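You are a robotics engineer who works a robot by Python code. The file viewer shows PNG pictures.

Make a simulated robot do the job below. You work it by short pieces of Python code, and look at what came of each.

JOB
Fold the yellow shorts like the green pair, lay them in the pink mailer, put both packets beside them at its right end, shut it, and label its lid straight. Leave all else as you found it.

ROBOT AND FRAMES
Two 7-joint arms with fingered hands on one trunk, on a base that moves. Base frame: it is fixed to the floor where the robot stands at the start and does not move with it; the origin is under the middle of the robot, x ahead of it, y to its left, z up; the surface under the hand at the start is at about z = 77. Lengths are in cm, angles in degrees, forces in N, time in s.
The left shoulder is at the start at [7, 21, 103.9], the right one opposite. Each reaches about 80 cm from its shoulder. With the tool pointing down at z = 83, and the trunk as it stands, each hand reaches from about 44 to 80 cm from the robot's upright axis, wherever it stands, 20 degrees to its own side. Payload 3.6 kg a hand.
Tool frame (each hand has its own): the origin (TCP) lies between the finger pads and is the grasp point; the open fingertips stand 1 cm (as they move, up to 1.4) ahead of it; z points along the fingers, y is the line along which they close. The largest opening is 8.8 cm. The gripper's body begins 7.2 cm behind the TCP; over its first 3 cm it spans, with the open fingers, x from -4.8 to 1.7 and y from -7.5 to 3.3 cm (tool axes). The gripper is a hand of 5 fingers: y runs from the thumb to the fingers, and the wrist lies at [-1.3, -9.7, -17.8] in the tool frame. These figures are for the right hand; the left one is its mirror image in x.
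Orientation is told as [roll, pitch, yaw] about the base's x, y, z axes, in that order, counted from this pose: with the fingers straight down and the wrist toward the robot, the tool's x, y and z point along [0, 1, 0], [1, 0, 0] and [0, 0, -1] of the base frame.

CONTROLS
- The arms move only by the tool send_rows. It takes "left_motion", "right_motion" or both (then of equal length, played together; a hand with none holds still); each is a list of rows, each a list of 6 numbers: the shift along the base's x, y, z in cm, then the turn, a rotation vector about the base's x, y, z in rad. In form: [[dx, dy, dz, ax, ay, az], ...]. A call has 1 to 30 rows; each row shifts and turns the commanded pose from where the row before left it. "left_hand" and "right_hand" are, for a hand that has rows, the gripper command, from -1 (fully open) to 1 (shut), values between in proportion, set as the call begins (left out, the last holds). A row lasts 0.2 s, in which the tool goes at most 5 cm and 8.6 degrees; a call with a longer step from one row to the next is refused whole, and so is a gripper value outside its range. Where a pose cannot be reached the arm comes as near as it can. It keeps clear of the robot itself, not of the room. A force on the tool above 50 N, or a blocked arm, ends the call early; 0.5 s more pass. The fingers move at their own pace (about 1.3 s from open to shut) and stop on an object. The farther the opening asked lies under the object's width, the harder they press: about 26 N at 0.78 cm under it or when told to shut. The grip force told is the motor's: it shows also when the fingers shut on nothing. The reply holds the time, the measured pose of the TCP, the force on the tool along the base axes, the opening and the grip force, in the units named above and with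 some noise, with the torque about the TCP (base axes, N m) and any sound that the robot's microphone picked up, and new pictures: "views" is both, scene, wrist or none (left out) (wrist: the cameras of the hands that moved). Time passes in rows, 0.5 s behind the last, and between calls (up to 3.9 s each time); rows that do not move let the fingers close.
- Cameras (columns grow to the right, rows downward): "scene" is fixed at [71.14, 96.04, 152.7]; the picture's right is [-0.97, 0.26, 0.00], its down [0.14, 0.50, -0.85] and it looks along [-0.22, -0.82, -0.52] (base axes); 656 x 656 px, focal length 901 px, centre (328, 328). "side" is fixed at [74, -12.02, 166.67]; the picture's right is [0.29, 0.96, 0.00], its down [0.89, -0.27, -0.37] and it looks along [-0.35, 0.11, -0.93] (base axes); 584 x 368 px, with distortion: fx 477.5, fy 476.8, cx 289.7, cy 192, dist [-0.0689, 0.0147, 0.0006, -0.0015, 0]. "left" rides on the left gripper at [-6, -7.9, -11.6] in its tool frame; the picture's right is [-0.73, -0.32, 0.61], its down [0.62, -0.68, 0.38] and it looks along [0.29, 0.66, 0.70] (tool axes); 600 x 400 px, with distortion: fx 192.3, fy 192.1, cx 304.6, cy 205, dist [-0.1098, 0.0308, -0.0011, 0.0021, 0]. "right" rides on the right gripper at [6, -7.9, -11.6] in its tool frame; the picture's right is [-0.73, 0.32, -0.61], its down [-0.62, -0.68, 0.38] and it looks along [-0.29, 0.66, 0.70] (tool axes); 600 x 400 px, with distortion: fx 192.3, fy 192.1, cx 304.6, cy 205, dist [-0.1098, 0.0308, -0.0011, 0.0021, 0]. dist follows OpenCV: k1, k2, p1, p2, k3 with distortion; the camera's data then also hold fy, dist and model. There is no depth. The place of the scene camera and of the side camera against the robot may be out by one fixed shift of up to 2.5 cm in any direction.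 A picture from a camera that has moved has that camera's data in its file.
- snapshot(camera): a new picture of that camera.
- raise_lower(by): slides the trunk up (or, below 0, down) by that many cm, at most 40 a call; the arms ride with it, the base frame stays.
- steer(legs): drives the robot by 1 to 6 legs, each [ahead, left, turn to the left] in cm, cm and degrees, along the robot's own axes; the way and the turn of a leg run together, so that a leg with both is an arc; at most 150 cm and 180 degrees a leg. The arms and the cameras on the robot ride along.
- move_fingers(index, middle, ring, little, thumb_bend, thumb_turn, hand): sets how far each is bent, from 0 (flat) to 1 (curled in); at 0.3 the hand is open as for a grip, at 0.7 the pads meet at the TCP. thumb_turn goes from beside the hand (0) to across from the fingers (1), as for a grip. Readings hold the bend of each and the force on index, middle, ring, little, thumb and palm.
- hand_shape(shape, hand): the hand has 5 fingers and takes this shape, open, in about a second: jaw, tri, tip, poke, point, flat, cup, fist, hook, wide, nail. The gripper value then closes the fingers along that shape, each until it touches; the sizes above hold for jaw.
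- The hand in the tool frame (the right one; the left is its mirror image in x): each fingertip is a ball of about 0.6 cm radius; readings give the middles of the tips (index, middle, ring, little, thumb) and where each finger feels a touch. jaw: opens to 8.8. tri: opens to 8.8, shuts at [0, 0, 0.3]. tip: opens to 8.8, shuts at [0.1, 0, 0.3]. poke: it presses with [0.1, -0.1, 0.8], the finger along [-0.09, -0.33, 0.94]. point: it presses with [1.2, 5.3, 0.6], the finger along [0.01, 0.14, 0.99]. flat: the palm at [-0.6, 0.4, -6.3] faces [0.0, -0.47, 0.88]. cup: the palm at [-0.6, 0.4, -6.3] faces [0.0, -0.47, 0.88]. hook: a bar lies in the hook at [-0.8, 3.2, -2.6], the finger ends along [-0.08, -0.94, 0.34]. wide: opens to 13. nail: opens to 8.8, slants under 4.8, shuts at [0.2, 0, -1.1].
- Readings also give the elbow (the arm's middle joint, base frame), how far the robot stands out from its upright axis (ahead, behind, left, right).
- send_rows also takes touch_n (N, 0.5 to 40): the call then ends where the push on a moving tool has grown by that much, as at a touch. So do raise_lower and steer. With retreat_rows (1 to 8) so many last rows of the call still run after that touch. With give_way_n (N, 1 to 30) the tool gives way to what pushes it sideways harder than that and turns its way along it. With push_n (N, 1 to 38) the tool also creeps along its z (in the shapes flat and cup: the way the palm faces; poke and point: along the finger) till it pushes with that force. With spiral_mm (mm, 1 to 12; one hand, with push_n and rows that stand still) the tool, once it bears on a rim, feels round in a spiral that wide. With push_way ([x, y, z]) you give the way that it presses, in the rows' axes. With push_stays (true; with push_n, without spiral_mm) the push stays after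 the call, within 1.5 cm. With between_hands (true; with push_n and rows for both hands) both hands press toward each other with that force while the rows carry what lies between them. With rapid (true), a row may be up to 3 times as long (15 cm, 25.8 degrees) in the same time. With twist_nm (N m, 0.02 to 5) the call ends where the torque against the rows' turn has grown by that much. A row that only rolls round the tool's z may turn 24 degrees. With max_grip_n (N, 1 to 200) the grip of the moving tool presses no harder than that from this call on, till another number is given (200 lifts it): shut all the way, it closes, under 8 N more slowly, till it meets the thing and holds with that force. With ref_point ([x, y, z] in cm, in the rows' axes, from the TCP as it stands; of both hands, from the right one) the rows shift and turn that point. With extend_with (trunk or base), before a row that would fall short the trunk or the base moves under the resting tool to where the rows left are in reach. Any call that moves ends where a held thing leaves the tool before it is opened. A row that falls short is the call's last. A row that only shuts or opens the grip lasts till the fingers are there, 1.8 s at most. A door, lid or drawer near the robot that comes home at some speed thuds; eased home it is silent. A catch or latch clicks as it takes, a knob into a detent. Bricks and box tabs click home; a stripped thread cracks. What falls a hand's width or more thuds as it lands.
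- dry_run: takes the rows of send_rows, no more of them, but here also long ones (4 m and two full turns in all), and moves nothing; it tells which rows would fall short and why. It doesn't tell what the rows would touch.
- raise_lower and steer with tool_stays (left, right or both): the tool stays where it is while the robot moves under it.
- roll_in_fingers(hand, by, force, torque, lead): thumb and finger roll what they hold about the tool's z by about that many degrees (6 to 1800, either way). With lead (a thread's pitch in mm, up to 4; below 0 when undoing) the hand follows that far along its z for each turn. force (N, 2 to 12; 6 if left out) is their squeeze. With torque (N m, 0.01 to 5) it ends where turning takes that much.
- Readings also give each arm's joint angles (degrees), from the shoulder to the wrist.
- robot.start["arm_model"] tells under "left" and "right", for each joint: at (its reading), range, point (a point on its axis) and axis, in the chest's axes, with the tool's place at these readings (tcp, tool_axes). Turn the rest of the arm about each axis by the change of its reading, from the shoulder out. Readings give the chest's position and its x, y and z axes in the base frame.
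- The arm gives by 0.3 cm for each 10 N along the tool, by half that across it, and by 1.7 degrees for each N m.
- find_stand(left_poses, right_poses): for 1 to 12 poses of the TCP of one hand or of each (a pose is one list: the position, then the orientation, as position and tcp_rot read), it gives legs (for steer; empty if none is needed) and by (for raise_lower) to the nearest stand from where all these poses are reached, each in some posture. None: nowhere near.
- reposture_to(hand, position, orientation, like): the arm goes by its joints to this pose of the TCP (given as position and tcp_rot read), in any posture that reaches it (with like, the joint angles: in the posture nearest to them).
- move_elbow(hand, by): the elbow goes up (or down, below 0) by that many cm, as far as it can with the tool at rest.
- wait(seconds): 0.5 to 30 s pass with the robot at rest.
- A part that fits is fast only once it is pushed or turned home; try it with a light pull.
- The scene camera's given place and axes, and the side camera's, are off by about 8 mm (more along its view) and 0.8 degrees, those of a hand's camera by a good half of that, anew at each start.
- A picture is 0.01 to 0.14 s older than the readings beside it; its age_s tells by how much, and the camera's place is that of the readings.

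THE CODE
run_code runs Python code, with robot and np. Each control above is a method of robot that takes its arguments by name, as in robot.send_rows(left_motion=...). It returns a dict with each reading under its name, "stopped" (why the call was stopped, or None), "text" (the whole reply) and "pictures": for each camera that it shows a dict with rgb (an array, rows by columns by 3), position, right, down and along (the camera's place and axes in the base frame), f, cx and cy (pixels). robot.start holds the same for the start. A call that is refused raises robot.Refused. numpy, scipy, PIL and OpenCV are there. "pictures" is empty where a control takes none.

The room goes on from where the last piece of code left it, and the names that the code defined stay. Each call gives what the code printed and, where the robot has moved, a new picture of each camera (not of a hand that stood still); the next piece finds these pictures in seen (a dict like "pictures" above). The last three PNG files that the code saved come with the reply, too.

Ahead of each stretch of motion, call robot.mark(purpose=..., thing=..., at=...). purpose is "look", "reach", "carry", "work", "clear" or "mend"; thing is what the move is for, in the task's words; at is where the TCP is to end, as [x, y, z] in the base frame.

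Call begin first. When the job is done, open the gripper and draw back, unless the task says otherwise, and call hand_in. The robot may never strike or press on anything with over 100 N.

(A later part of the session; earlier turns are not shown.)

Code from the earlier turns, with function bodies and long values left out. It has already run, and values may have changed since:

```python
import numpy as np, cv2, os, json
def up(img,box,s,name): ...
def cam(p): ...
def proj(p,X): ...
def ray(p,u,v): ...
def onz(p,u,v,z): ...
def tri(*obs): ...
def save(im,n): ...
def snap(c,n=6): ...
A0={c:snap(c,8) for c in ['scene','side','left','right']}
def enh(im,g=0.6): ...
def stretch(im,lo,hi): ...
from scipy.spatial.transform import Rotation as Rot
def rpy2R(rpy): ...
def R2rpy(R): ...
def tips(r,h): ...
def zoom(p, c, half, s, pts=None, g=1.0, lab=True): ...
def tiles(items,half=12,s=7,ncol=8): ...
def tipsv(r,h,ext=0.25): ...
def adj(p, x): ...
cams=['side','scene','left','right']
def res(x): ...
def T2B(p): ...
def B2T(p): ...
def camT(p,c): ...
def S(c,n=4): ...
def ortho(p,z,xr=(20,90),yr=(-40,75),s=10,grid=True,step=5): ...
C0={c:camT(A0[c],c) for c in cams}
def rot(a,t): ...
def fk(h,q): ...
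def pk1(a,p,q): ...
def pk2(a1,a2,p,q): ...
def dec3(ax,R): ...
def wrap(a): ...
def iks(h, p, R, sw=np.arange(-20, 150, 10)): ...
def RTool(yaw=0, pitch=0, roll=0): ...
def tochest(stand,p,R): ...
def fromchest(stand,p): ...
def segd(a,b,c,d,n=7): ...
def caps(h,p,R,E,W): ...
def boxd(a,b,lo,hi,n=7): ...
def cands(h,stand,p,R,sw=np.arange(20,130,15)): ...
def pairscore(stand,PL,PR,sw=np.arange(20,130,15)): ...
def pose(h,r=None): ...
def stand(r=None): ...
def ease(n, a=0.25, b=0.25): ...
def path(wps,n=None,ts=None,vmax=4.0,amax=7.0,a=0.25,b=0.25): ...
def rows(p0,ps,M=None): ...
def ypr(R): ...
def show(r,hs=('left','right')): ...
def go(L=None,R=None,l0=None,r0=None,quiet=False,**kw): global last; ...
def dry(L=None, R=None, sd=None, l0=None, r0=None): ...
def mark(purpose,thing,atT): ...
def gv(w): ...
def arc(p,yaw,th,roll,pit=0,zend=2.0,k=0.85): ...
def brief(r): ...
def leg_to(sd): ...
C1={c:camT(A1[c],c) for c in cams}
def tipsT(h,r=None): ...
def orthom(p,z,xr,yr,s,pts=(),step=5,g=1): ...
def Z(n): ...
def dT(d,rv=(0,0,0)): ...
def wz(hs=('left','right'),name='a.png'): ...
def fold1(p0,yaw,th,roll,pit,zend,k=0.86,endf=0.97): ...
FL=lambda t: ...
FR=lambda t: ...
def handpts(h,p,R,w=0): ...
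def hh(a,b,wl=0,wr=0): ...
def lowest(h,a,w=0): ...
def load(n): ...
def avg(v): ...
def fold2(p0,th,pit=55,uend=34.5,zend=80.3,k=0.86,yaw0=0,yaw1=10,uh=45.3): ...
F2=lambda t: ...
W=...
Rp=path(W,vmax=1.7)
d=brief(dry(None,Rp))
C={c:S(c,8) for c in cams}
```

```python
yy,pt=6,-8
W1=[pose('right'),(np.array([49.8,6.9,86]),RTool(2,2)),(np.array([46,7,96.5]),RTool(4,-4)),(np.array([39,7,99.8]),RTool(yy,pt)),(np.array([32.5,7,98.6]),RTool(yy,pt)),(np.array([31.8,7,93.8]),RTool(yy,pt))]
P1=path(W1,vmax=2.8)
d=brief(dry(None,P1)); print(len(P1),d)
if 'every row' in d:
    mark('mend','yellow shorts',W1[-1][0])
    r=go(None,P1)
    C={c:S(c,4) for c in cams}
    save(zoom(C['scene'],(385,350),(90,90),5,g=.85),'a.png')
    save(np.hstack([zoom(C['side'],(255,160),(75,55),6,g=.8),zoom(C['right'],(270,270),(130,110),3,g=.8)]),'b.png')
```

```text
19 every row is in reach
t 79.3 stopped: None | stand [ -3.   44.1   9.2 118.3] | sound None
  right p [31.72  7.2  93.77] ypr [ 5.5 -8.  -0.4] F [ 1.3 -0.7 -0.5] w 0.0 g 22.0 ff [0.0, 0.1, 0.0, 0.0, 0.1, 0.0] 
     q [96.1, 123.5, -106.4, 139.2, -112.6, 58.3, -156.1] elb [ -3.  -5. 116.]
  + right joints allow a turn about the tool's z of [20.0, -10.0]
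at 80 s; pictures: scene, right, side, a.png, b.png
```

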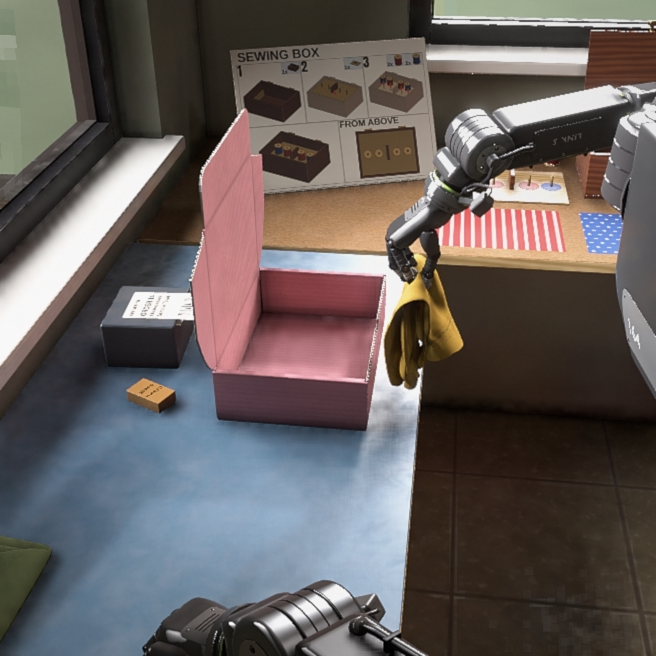

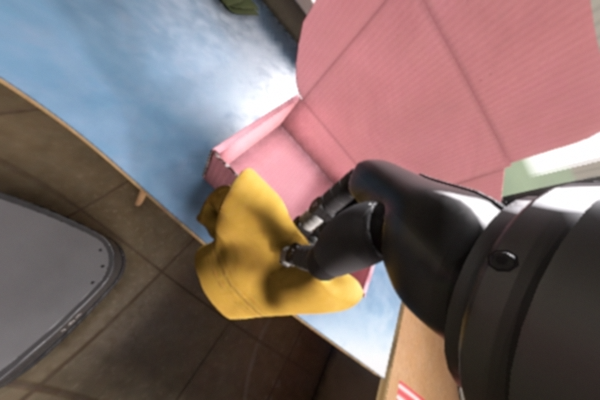

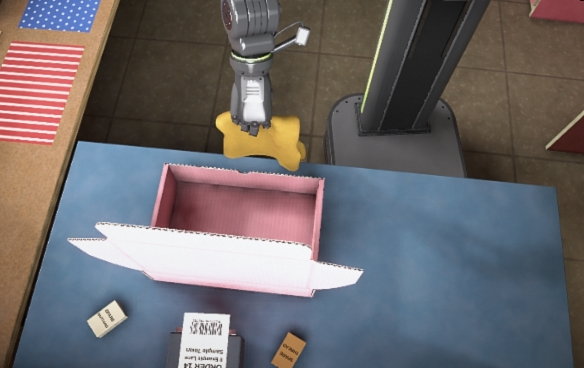

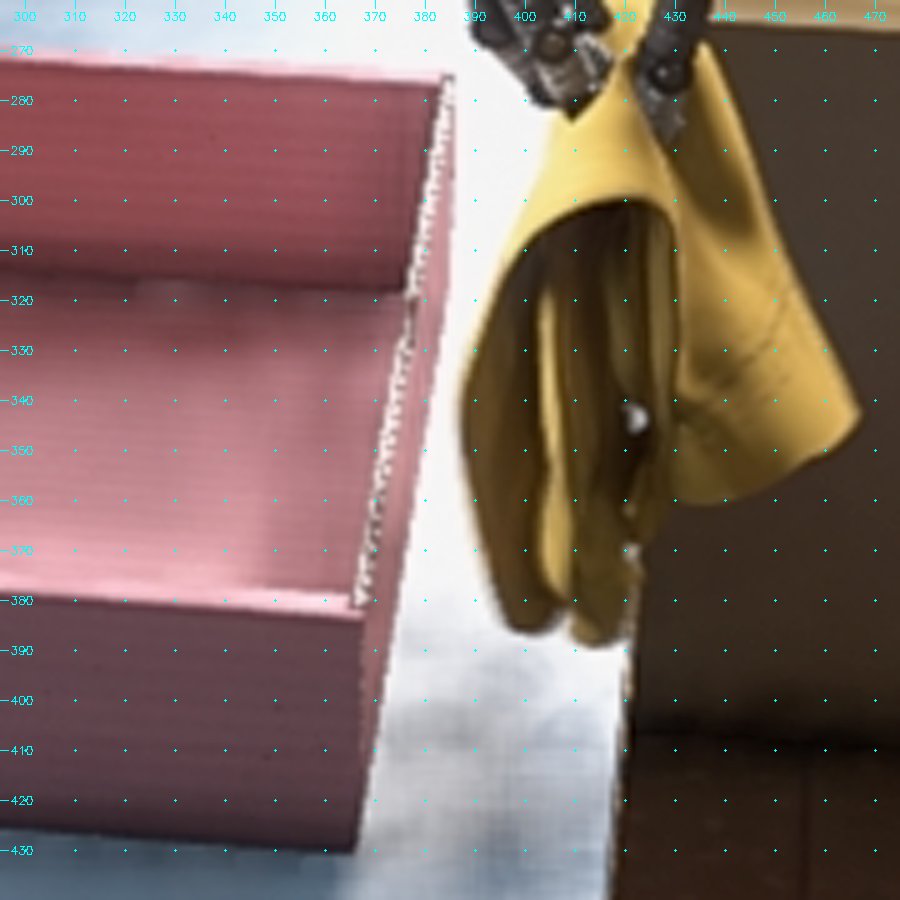

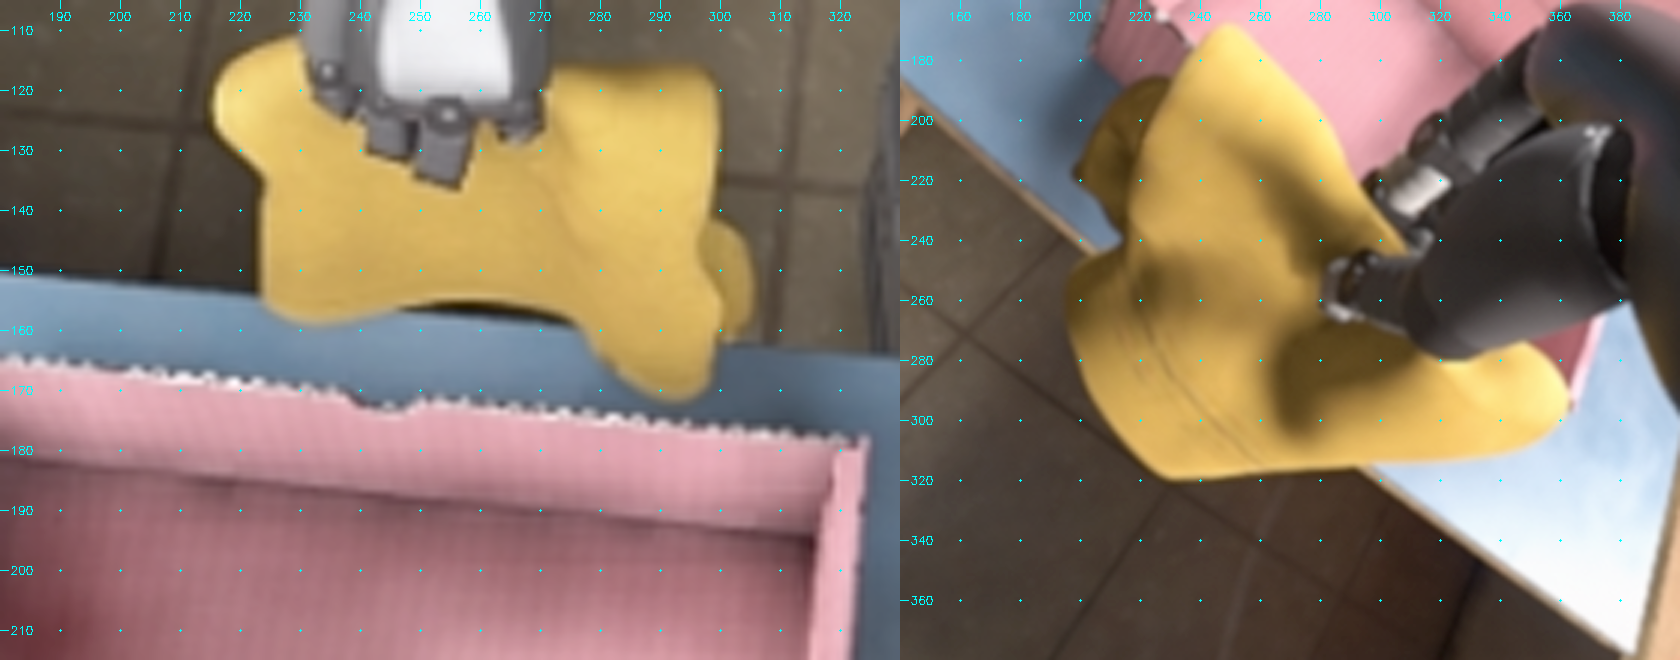

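```python
W2=[pose('right'),(np.array([36,7.1,91.0]),RTool(5,-8)),(np.array([41.5,7.1,87.8]),RTool(3,-6)),(np.array([46,7.1,84.0]),RTool(2,-4)),(np.array([49.8,7.1,81.2]),RTool(2,2)),(np.array([52,7.1,80.0]),RTool(2,6))]
P2=path(W2,vmax=1.7)
d=brief(dry(None,P2)); print(len(P2),d)
if 'every row' in d:
    mark('carry','yellow shorts',W2[-1][0])
    r=go(None,P2)
    C={c:S(c,4) for c in cams}
    save(zoom(C['scene'],(300,345),(100,90),5,g=.85),'a.png')
    save(np.hstack([ortho(C['side'],78,(32,60),(-14,22),22),ortho(C['right'],78,(32,60),(-14,22),22)]),'b.png')
```

```text
17 every row is in reach
t 86.8 stopped: None | stand [ -2.9  44.    9.2 118.1] | sound None
  right p [52.1   7.01 79.94] ypr [2.3 6.1 0.1] F [-0.3  0.3 -0.1] w 0.0 g 22.4 ff [0.1, 0.1, 0.1, 0.0, 0.0, 0.0] 
     q [80.1, 79.3, -119.6, 96.9, -157.2, 21.7, -101.6] elb [ 20.  -4. 115.]
  + right joints allow a turn about the tool's z of [160.0, -10.0]
at 87 s; pictures: scene, right, side, a.png, b.png
```

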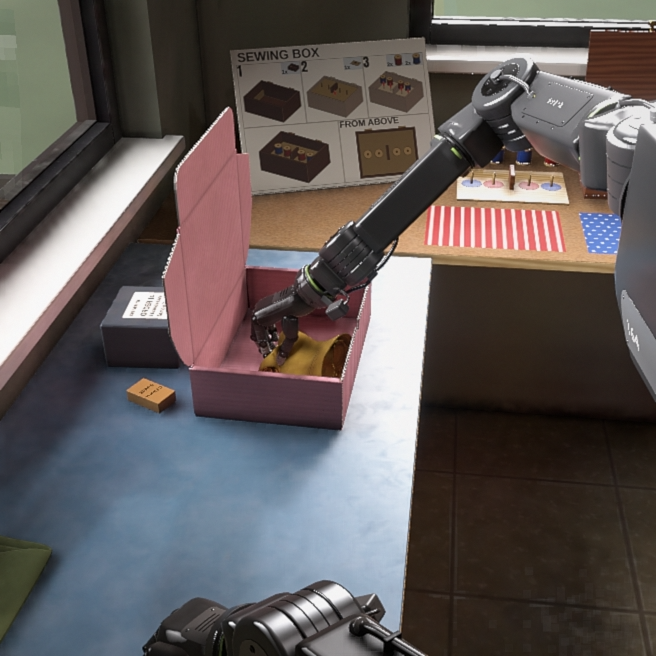

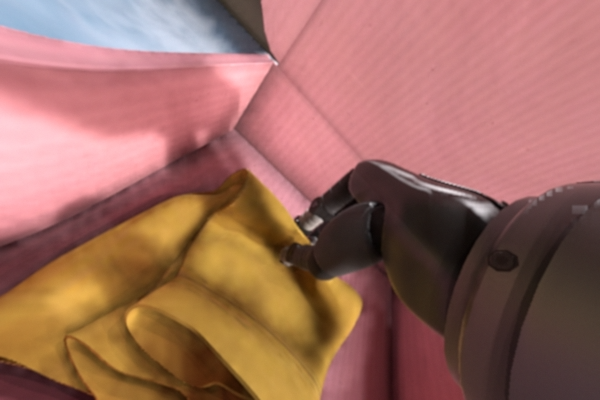

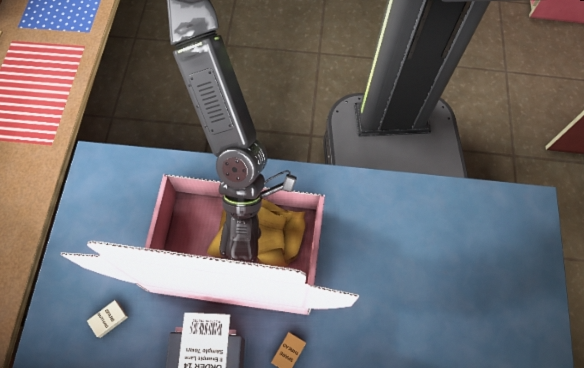

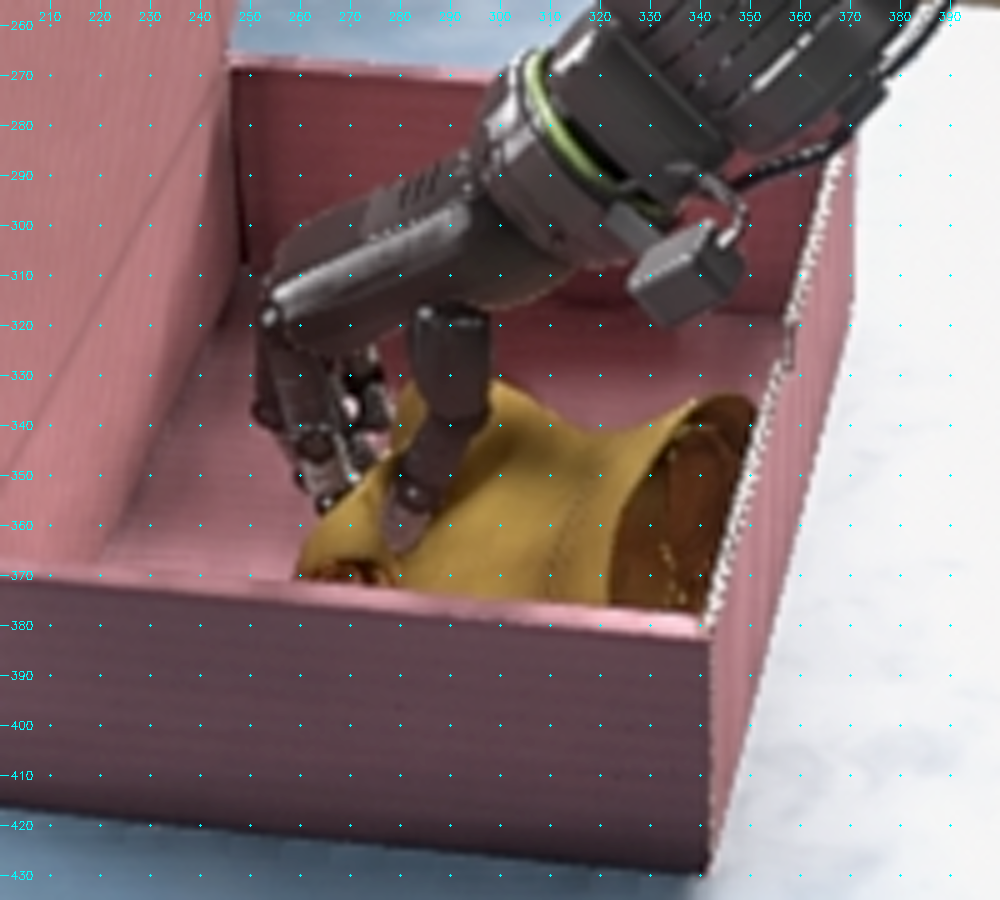

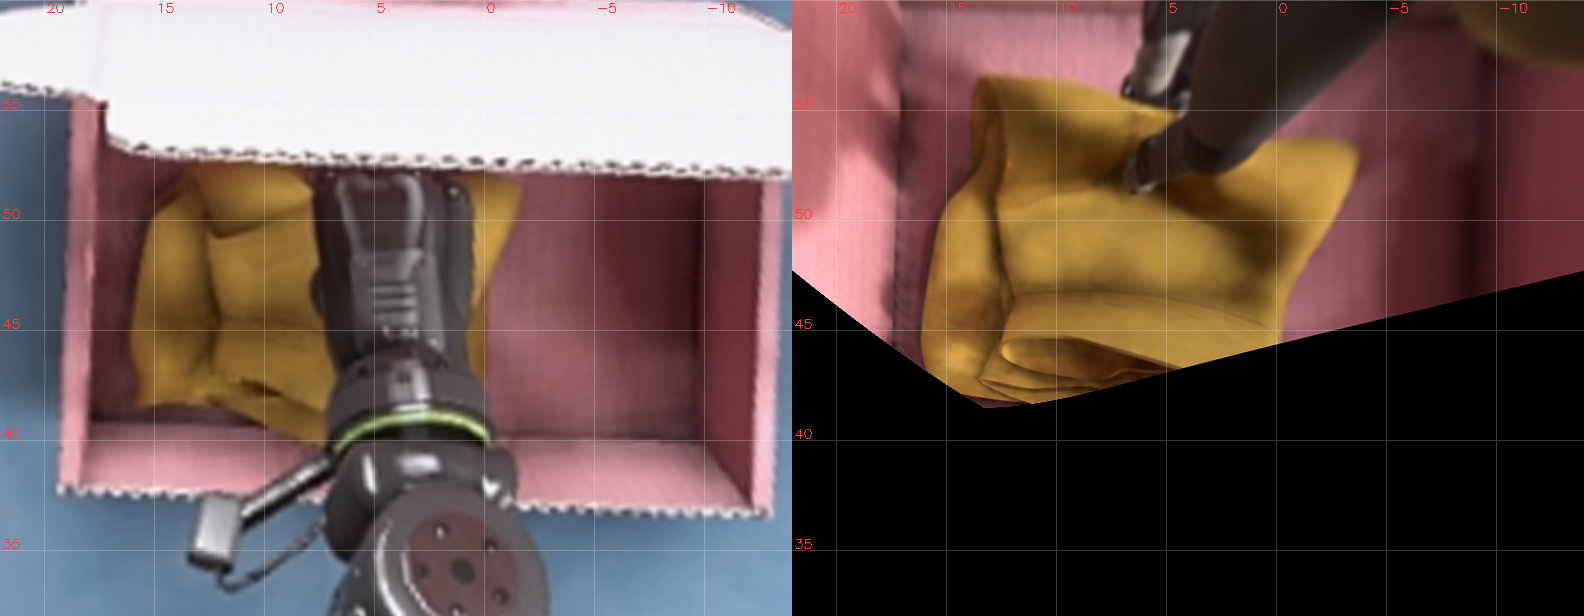

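```python
def boxpose(p=None,px=None):
    # px: side-camera pixels of the outer top front corners (left, right)
    a=onz(p,*px[0],84.8); b=onz(p,*px[1],84.8); d=a-b
    return (a+b)/2,np.degrees(np.arctan2(-d[0],d[1])),np.linalg.norm(d)
print(boxpose(C['side'],[(325,195.3),(163.5,175.3)]))
b=(np.array([55.0,6.9,80.0]),RTool(0,6))
Rp=path([pose('right'),b],n=5)
d=brief(dry(None,Rp)); print(d)
if 'every row' in d:
    mark('carry','yellow shorts',b[0])
    r=go(None,Rp)
    C={c:S(c,4) for c in cams}
    save(zoom(C['scene'],(280,345),(100,90),5,g=.85),'a.png')
    save(np.hstack([ortho(C['side'],78,(34,62),(-14,22),22),ortho(C['right'],78,(34,62),(-14,22),22)]),'b.png')
```

```text
(array([39.92668198,  4.16177179, 84.8       ]), np.float64(-1.6591543126036028), np.float64(29.912293220986268))
every row is in reach
t 88.3 stopped: None | stand [ -2.9  44.    9.2 118.1] | sound None
  right p [55.13  6.91 80.01] ypr [0.3 5.7 0.1] F [-1.  -0.1  0. ] w 0.0 g 21.8 ff [0.0, 0.0, 0.1, 0.1, 0.1, 0.0] 
     q [81.2, 74.6, -120.0, 91.1, -151.2, 21.7, -103.7] elb [ 22.  -3. 115.]
  + right joints allow a turn about the tool's z of [140.0, -20.0]
at 88 s; pictures: scene, right, side, a.png, b.png
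```

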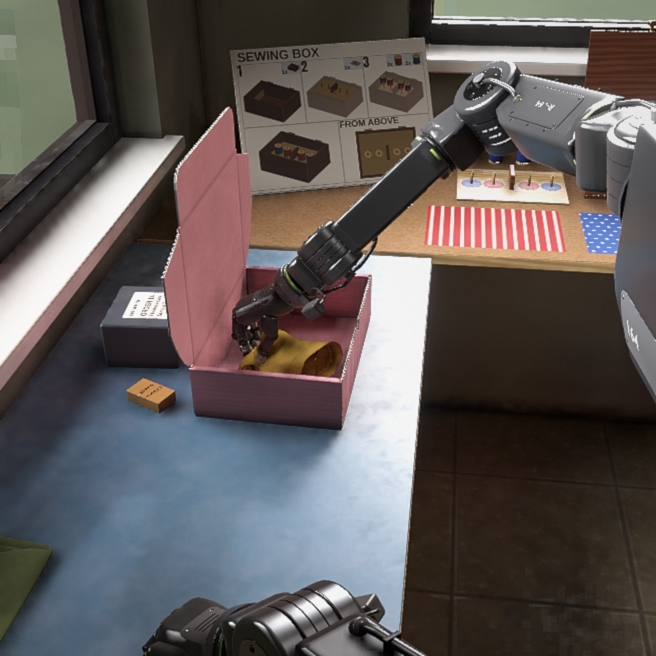

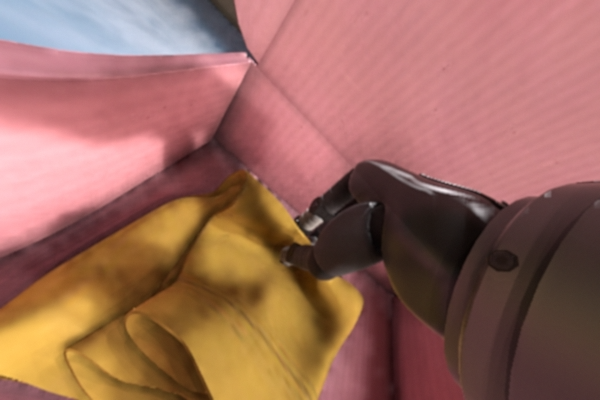

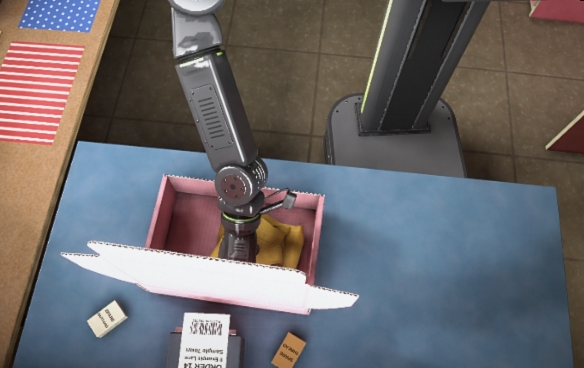

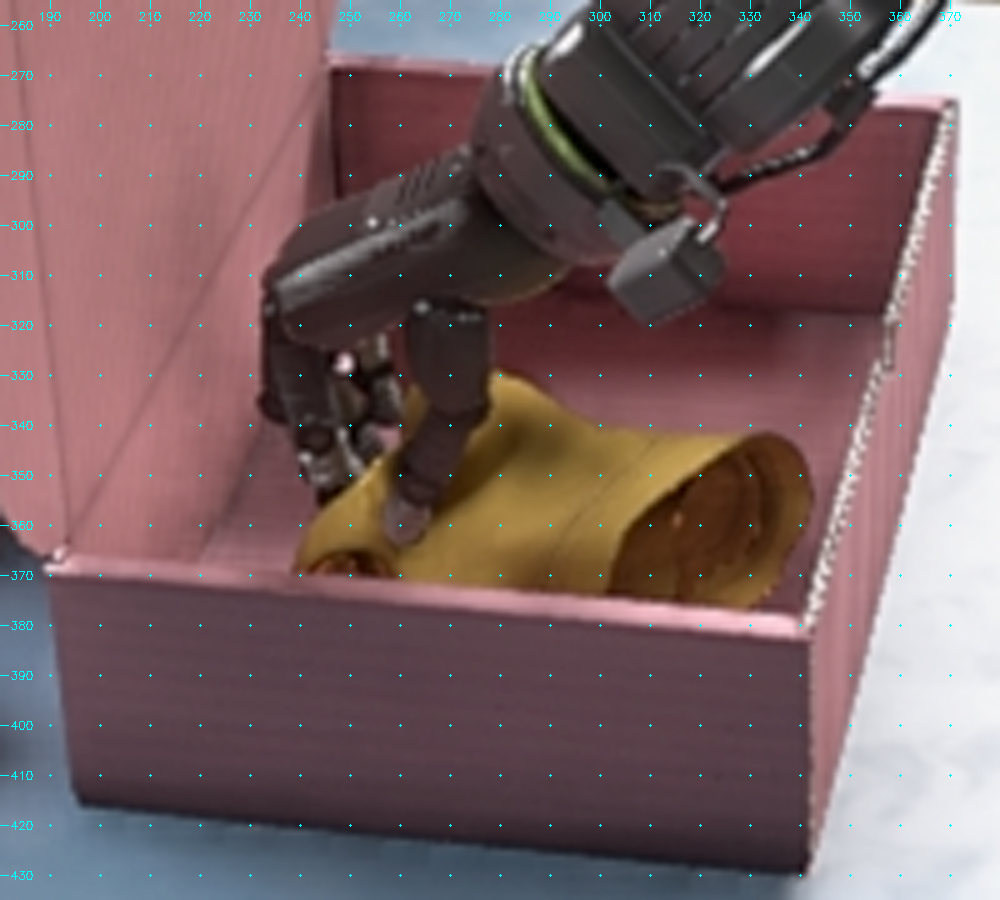

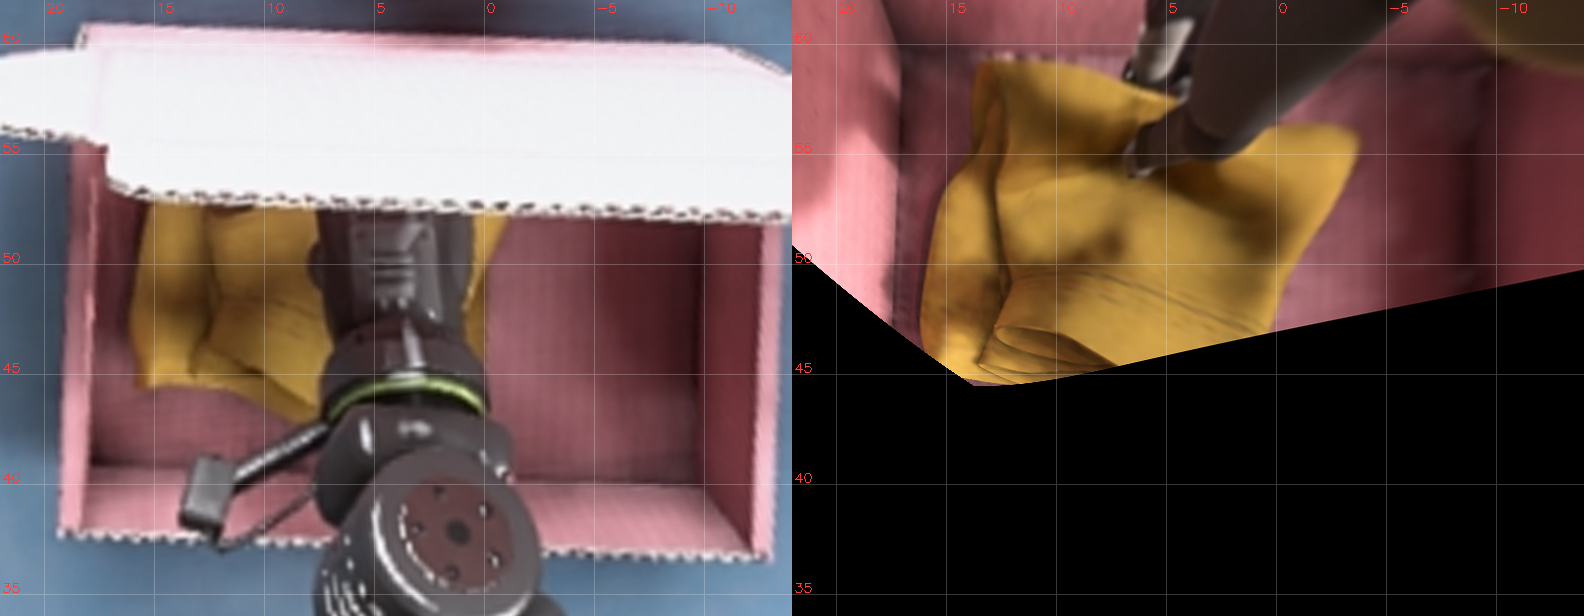

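```python
b=(np.array([49,3,92.0]),RTool(2,0))
Rp=[pose('right')]*2+path([pose('right'),(np.array([54.3,6.8,83.5]),RTool(1,5)),b],n=8)
d=brief(dry(None,Rp)); print(d)
if 'every row' in d:
    mark('clear','yellow shorts',b[0])
    r=go(None,Rp,right_hand=gv(3.0))
    C={c:S(c,6) for c in cams}
    save(zoom(C['scene'],(280,345),(100,90),5,g=.85),'a.png')
    save(np.hstack([enh(ortho(C['side'],78.5,(34,62),(-14,22),22),.8),enh(ortho(C['right'],78.5,(34,62),(-14,22),22),.8)]),'b.png')
    save(zoom(C['right'],(230,240),(110,100),5,g=.8),'c.png')
```

```text
every row is in reach
t 91.6 stopped: None | stand [ -2.9  44.    9.2 118.1] | sound None
  right p [49.04  3.1  91.79] ypr [ 1.8 -0.   0. ] F [ 0.3 -0.5  0.7] w 3.03 g 0.1 ff [0.0, 0.0, 0.0, 0.0, 0.0, 0.1] 
     q [99.9, 96.2, -114.2, 107.3, -112.7, 42.4, -151.2] elb [ 12.  -6. 117.]
  + right joints allow a turn about the tool's z of [60.0, -10.0]
at 92 s; pictures: scene, right, side, a.png, b.png, c.png
```

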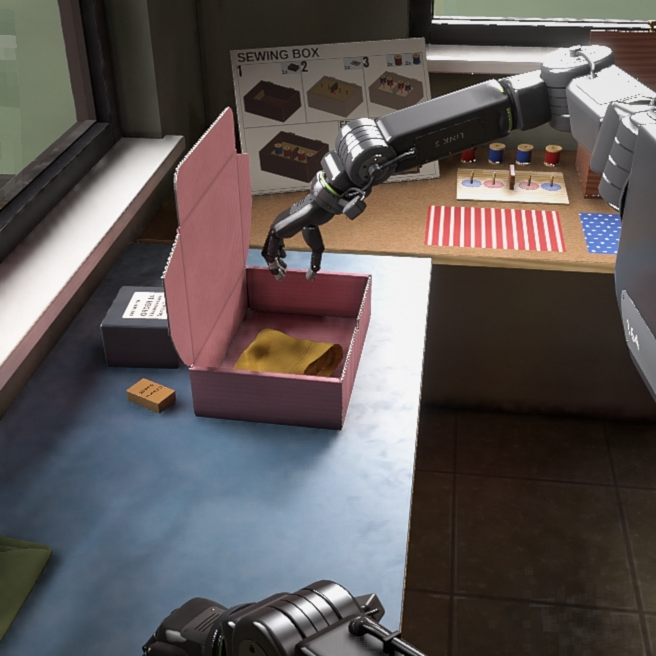

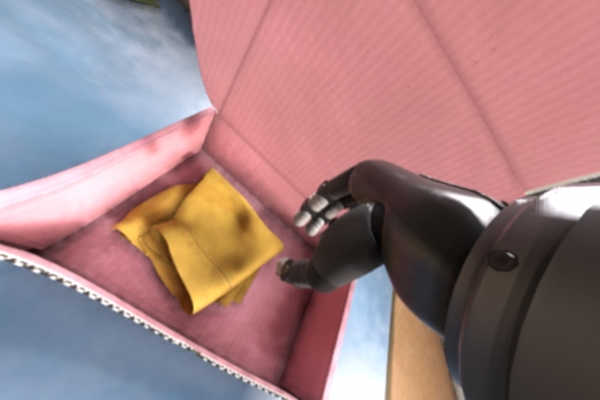

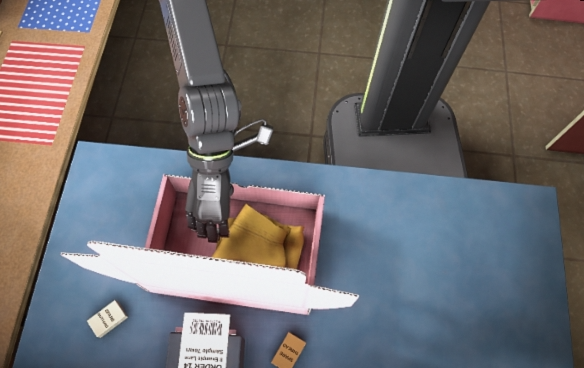

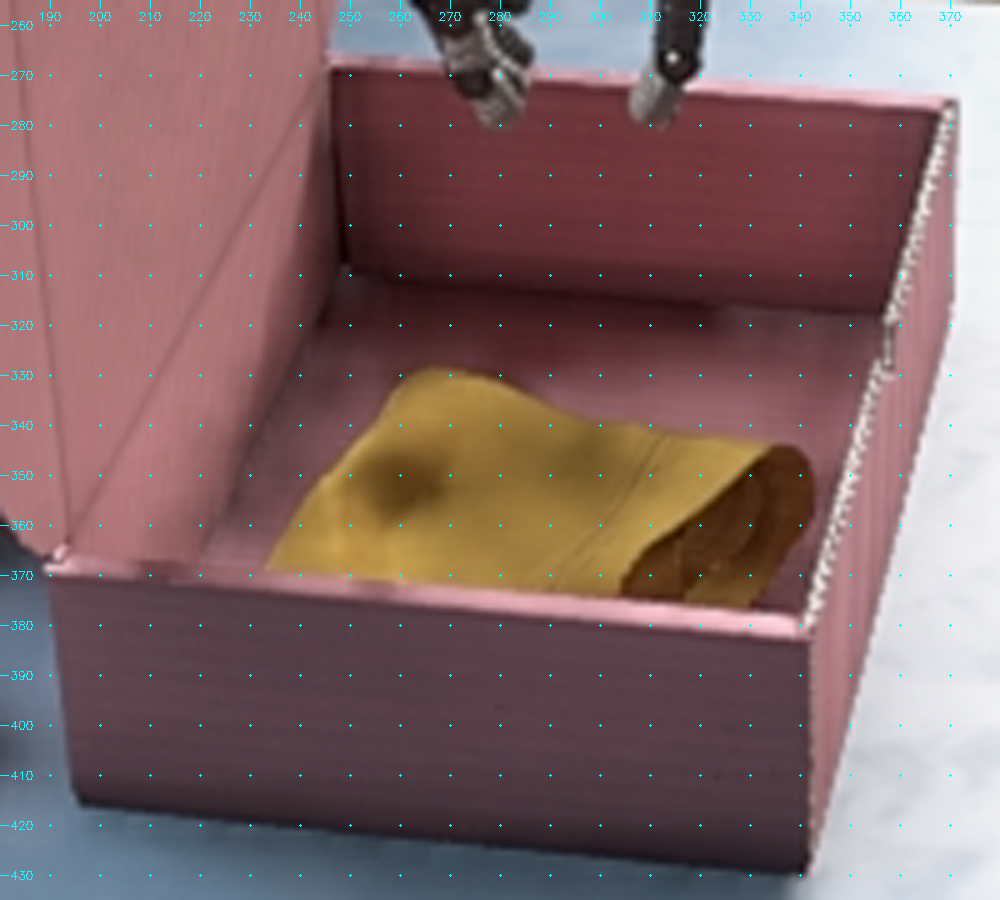

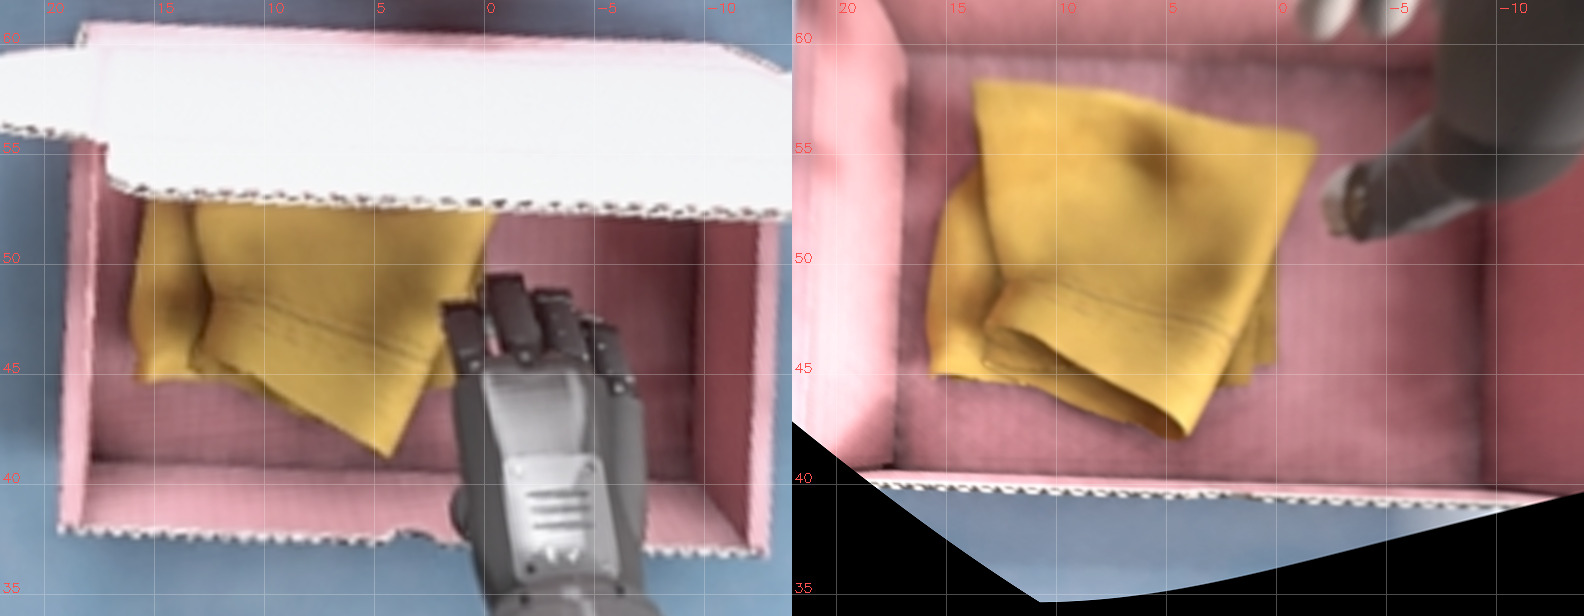

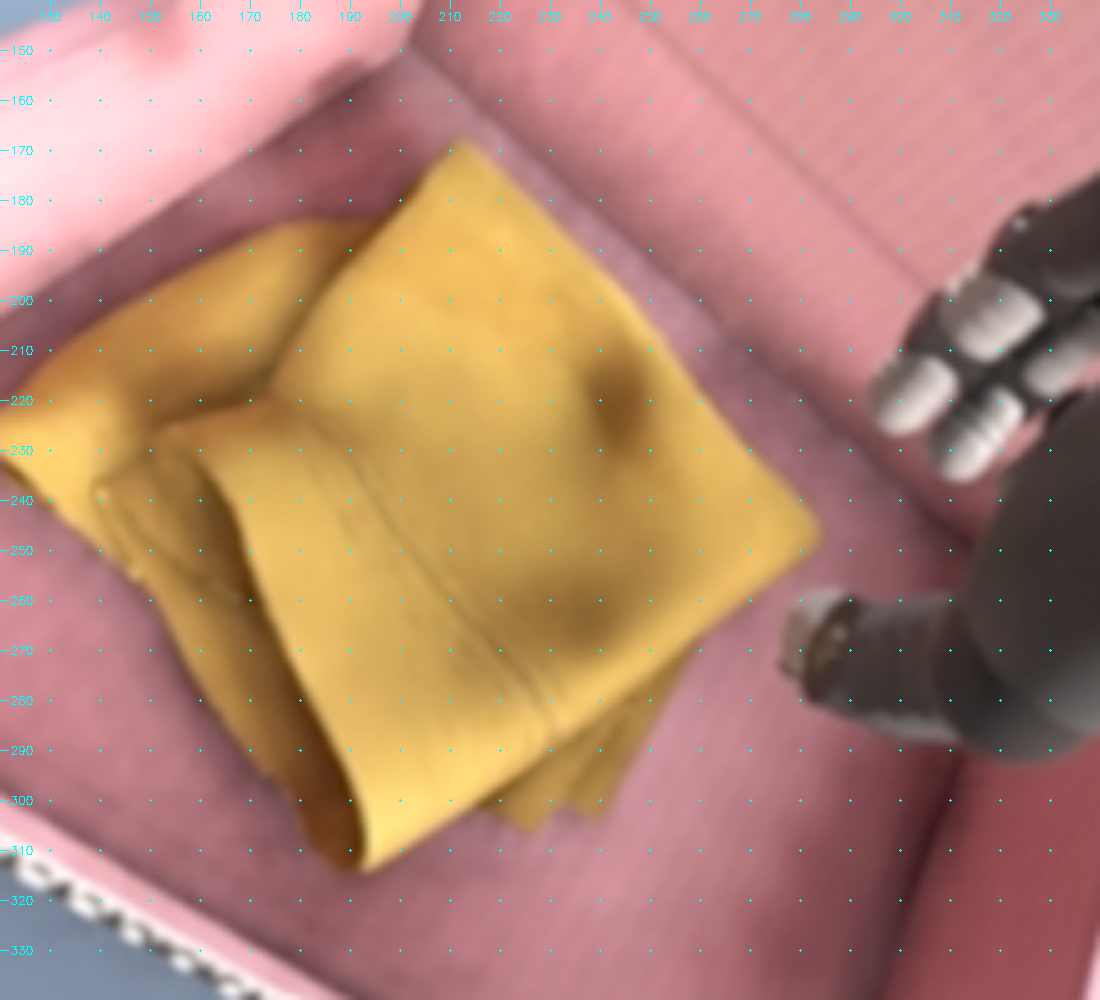

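```python
fs=sorted(os.listdir('pics'))
def near(c,pos,tol=1.5):
    o=[]
    for f in fs:
        if f.endswith(c+'.json'):
            j=json.load(open('pics/'+f)); 
            if np.linalg.norm(B2T(j['position'])-pos)<tol: o.append(f[:-5])
    return o
rr={}
for f in fs:
    if f.endswith('right.json'):
        j=json.load(open('pics/'+f)); rr.setdefault(tuple(np.round(B2T(j['position'])/2).astype(int)*2),[]).append(f[:-5])
print([(tuple(int(x) for x in k),v[0]) for k,v in rr.items()][10:])
key=[k for k in rr if k[0]<28 and k[1]<20][0]; pb=avg(rr[key][-3:])
save(np.hstack([enh(ortho(C['side'],20,(-40,45),(5,85),6,step=10),.7),enh(ortho(pb,20,(-40,45),(5,85),6,step=10),.7),enh(ortho(C1['right'],20,(-40,45),(5,85),6,step=10),.7)]),'a.png')
save(np.hstack([zoom(A0['side'],(108,318),(28,28),12,g=.9),zoom(A0['side'],(289,345),(28,28),12,g=.9)]),'b.png')
save(zoom(A0['side'],(205,338),(48,32),12,g=.8),'c.png')
```

```text
[((52, 54, 96), '274_right'), ((38, 34, 100), '309_right'), ((36, 58, 92), '411_right'), ((36, 58, 90), '430_right'), ((34, 42, 108), '449_right'), ((38, 12, 104), '478_right'), ((42, 12, 90), '497_right'), ((26, 12, 106), '554_right'), ((44, 12, 90), '573_right'), ((46, 12, 90), '592_right'), ((40, 8, 104), '617_right')]
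at 92 s; pictures: a.png, b.png, c.png
```

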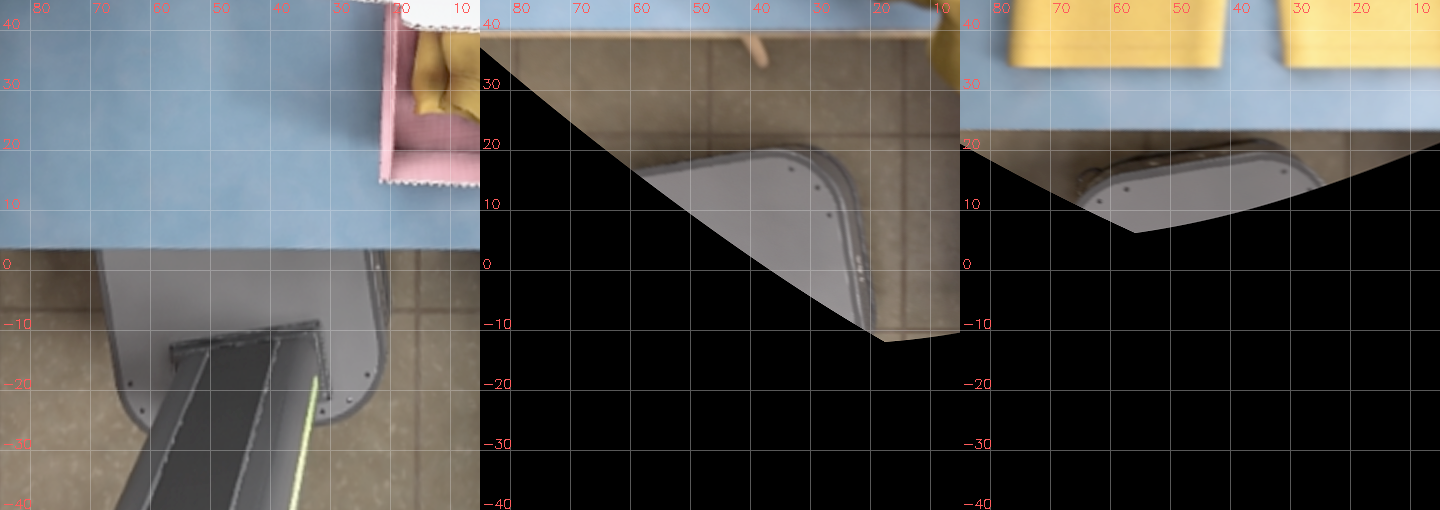

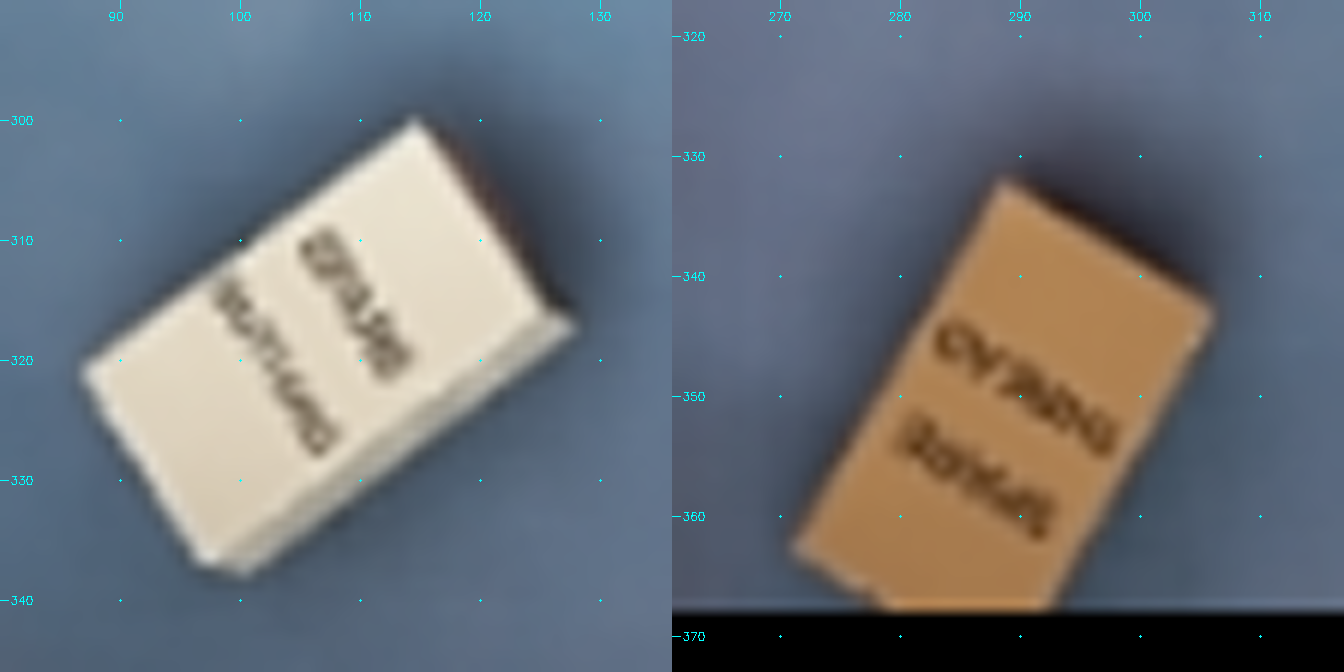

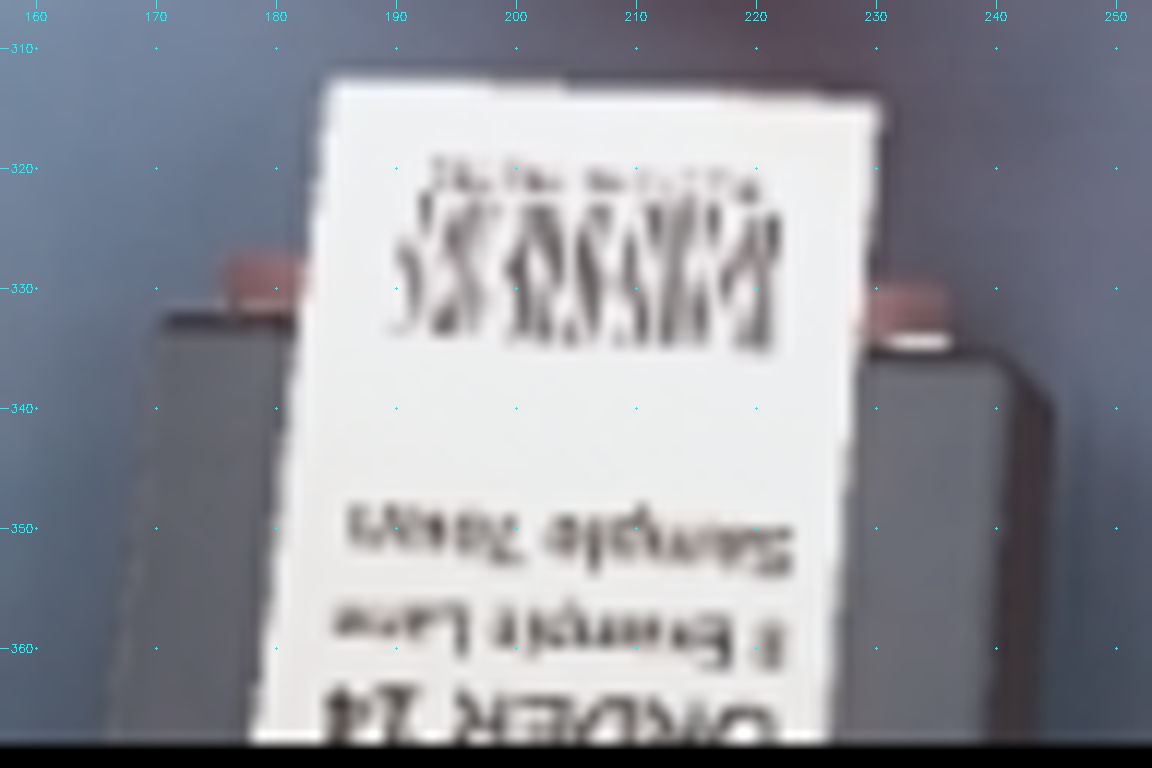

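```python
S0,Sc=C0['side'],C0['scene']
print('orange',[tri((S0,*a),(Sc,*b)) for a,b in [((288.5,331.5),(175.5,390.5)),((306.3,342.5),(158,404)),((270.7,362.7),(143.5,377.3))]])
print('orange top',[onz(Sc,*b,78.8).round(2) for b in [(175.5,390.5),(158,404),(126,390),(143.5,377.3)]],'bottom',onz(Sc,159,413,76.8).round(2))
for z in (78.6,79.0,79.4): print('cream',z,[onz(S0,*a,z).round(2)[:2].tolist() for a in [(114.7,299.7),(125.5,315.5),(96.8,337),(86.7,321)]])
print('cream bottom',[onz(S0,*a,76.8).round(2) for a in [(128,317.2),(100.3,338)]])
print('disp',[tri((S0,*a),(Sc,*b)) for a,b in [((241,336),(172.5,329))]], 'disp base',onz(Sc,178.5,368.5,76.8).round(1),onz(Sc,108,366.5,76.8).round(1))
for z in (83.3,83.8,84.3): print('label',z,[onz(S0,*a,z).round(2)[:2].tolist() for a in [(184.3,312.5),(230.3,314.3),(226,367),(178,367)]],[onz(Sc,*a,z).round(2)[:2].tolist() for a in [(122,318),(134.5,291.5),(193,320.5),(190,293)]])
```

```text
orange [(array([64.28202379, 15.00384649, 78.43597289]), [0.08, 0.08]), (array([65.82677116, 18.29774457, 78.36196614]), [0.08, 0.08]), (array([69.78087076, 12.48373113, 78.45369814]), [0.03, 0.03])]
orange top [array([64.18, 15.53, 78.8 ]), array([65.68, 18.9 , 78.8 ]), array([71.1 , 16.29, 78.8 ]), array([69.62, 12.98, 78.8 ])] bottom [65.93 18.32 76.8 ]
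cream 78.6 [[62.08, -16.83], [64.61, -14.24], [68.87, -18.52], [66.36, -21.0]]
cream 79.0 [[62.12, -16.68], [64.65, -14.11], [68.88, -18.36], [66.39, -20.83]]
cream 79.4 [[62.17, -16.53], [64.68, -13.97], [68.9, -18.2], [66.42, -20.66]]
cream bottom [array([ 64.7 , -14.34,  76.8 ]), array([ 68.89, -18.55,  76.8 ])]
disp [(array([66.34836554,  7.36304134, 83.75122043]), [0.12, 0.12])] disp base [66.3  7.4 76.8] [76.9  8.2 76.8]
label 83.3 [[63.42, -2.78], [62.88, 4.99], [71.32, 5.52], [72.18, -2.26]] [[75.04, 4.65], [75.73, -3.34], [64.36, 4.03], [66.98, -3.94]]
label 83.8 [[63.48, -2.67], [62.94, 5.05], [71.33, 5.58], [72.18, -2.15]] [[74.71, 5.44], [75.39, -2.49], [64.1, 4.83], [66.7, -3.09]]
label 84.3 [[63.53, -2.55], [62.99, 5.12], [71.33, 5.64], [72.18, -2.04]] [[74.37, 6.23], [75.05, -1.64], [63.84, 5.63], [66.43, -2.24]]
at 92 s; pictures: none, as the robot has not moved
```

```python
BOX=dict(f=np.array([39.93,4.16]),yaw=-1.66,W=29.8,D=20.6,top=84.8)
def boxR(): return Rot.from_euler('z',BOX['yaw'],degrees=True).as_matrix()
def tobox(P): return (np.atleast_2d(P)-np.r_[BOX['f'],0])@boxR()
def frombox(p): return boxR()@np.array(p,float)+np.r_[BOX['f'],0]
def bd(P,lo,hi): return np.linalg.norm(np.maximum(0,np.maximum(np.array(lo)-P,P-np.array(hi))),axis=1)
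def obst(P,r,lid=True,detail=False):
    Q=tobox(P); w=BOX['W']/2; D=BOX['D']; o={}
    o['front']=bd(Q,[0,-w,77],[0.35,w,84.8]); o['back']=bd(Q,[D-.35,-w,77],[D,w,84.8]); o['lw']=bd(Q,[0,w-1,77],[D,w,84.8]); o['rw']=bd(Q,[0,-w,77],[D,-w+1,84.8])
    if lid:
        o['lid']=bd(Q,[D-.4,-13.7,84.8],[D,13.7,112.2]); o['flaps']=np.minimum.reduce([bd(Q,[D-.4,-20.7,91.5],[D,20.7,104]),bd(Q,[D-.4,-19.3,88],[D,19.3,91.5]),bd(Q,[D-.4,-17.3,85.3],[D,17.3,88])])
    o['disp']=bd(P,[65.4,-4.6,77],[77.5,8.0,83.9]); o['label']=bd(P,[63,-2.8,83.7],[66,5.1,84]); o['sill']=bd(P,[83.8,-40,85],[95,58,88.6])
    o={k:round(float((v-r).min()),1) for k,v in o.items()}
    k=min(o,key=o.get)
    return o if detail else (o[k],k)
def hclear(h,a,w=0,lid=True): return obst(*handpts(h,*a,w),lid=lid)
def armscore(h,sd,a,lid=True,sw=np.arange(30,131,10)):
    best=(-99,None); n=0
    for sc,s,q,cp in cands(h,sd,*a,sw):
        if sc<0: continue
        t=np.linspace(0,1,7)[:,None]; P=np.array([fromchest(sd,x) for c in cp[:2] for x in c[0]+t*(c[1]-c[0])])
        cl=min(obst(P,4.7,lid)[0],P[:,2].min()-4.7-76.8); v=min(sc,cl*4)
        if v>2: n+=1
        if v>best[0]: best=(round(float(v),1),int(s))
    return best+(n,)
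OR=np.array([67.8,15.39,78.0]); CR=np.array([65.46,-17.72,78.0])
for y in (-114,-105,-95):
    for pt in (0,12,25): print('orange',y,pt,hclear('left',(OR,RTool(y,pt)),5.4))
for y in (45,55):
    for pt in (-15,0,15): print('cream',y,pt,hclear('right',(CR,RTool(y,pt)),5.4))
for pt in (10,20,28): print('placeL',pt,hclear('left',(np.array([52.3,-5.6,78.4]),RTool(-91.7,pt)),4.6))
for pt in (-10,-20,-28): print('placeR',pt,hclear('right',(np.array([45.3,-5.4,78.4]),RTool(88.3,pt)),4.6))
print('deskew',hclear('right',(np.array([44,4.8,78.6]),RTool(68,0)),4.5),hclear('right',(np.array([43,-0.3,80]),RTool(88,0)),3))
```

```text
orange -114 0 (0.9, 'disp')
orange -114 12 (1.8, 'disp')
orange -114 25 (2.5, 'disp')
orange -105 0 (0.9, 'flaps')
orange -105 12 (2.1, 'disp')
orange -105 25 (2.9, 'disp')
orange -95 0 (-0.6, 'flaps')
orange -95 12 (1.9, 'flaps')
orange -95 25 (3.3, 'disp')
cream 45 -15 (-0.2, 'flaps')
cream 45 0 (2.3, 'flaps')
cream 45 15 (3.5, 'flaps')
cream 55 -15 (0.1, 'flaps')
cream 55 0 (3.1, 'flaps')
cream 55 15 (4.0, 'flaps')
placeL 10 (0.1, 'rw')
placeL 20 (0.6, 'rw')
placeL 28 (1.0, 'rw')
placeR -10 (-0.3, 'rw')
placeR -20 (0.4, 'rw')
placeR -28 (0.8, 'rw')
deskew (0.5, 'front') (1.3, 'front')
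at 92 s; pictures: none, as the robot has not moved
```

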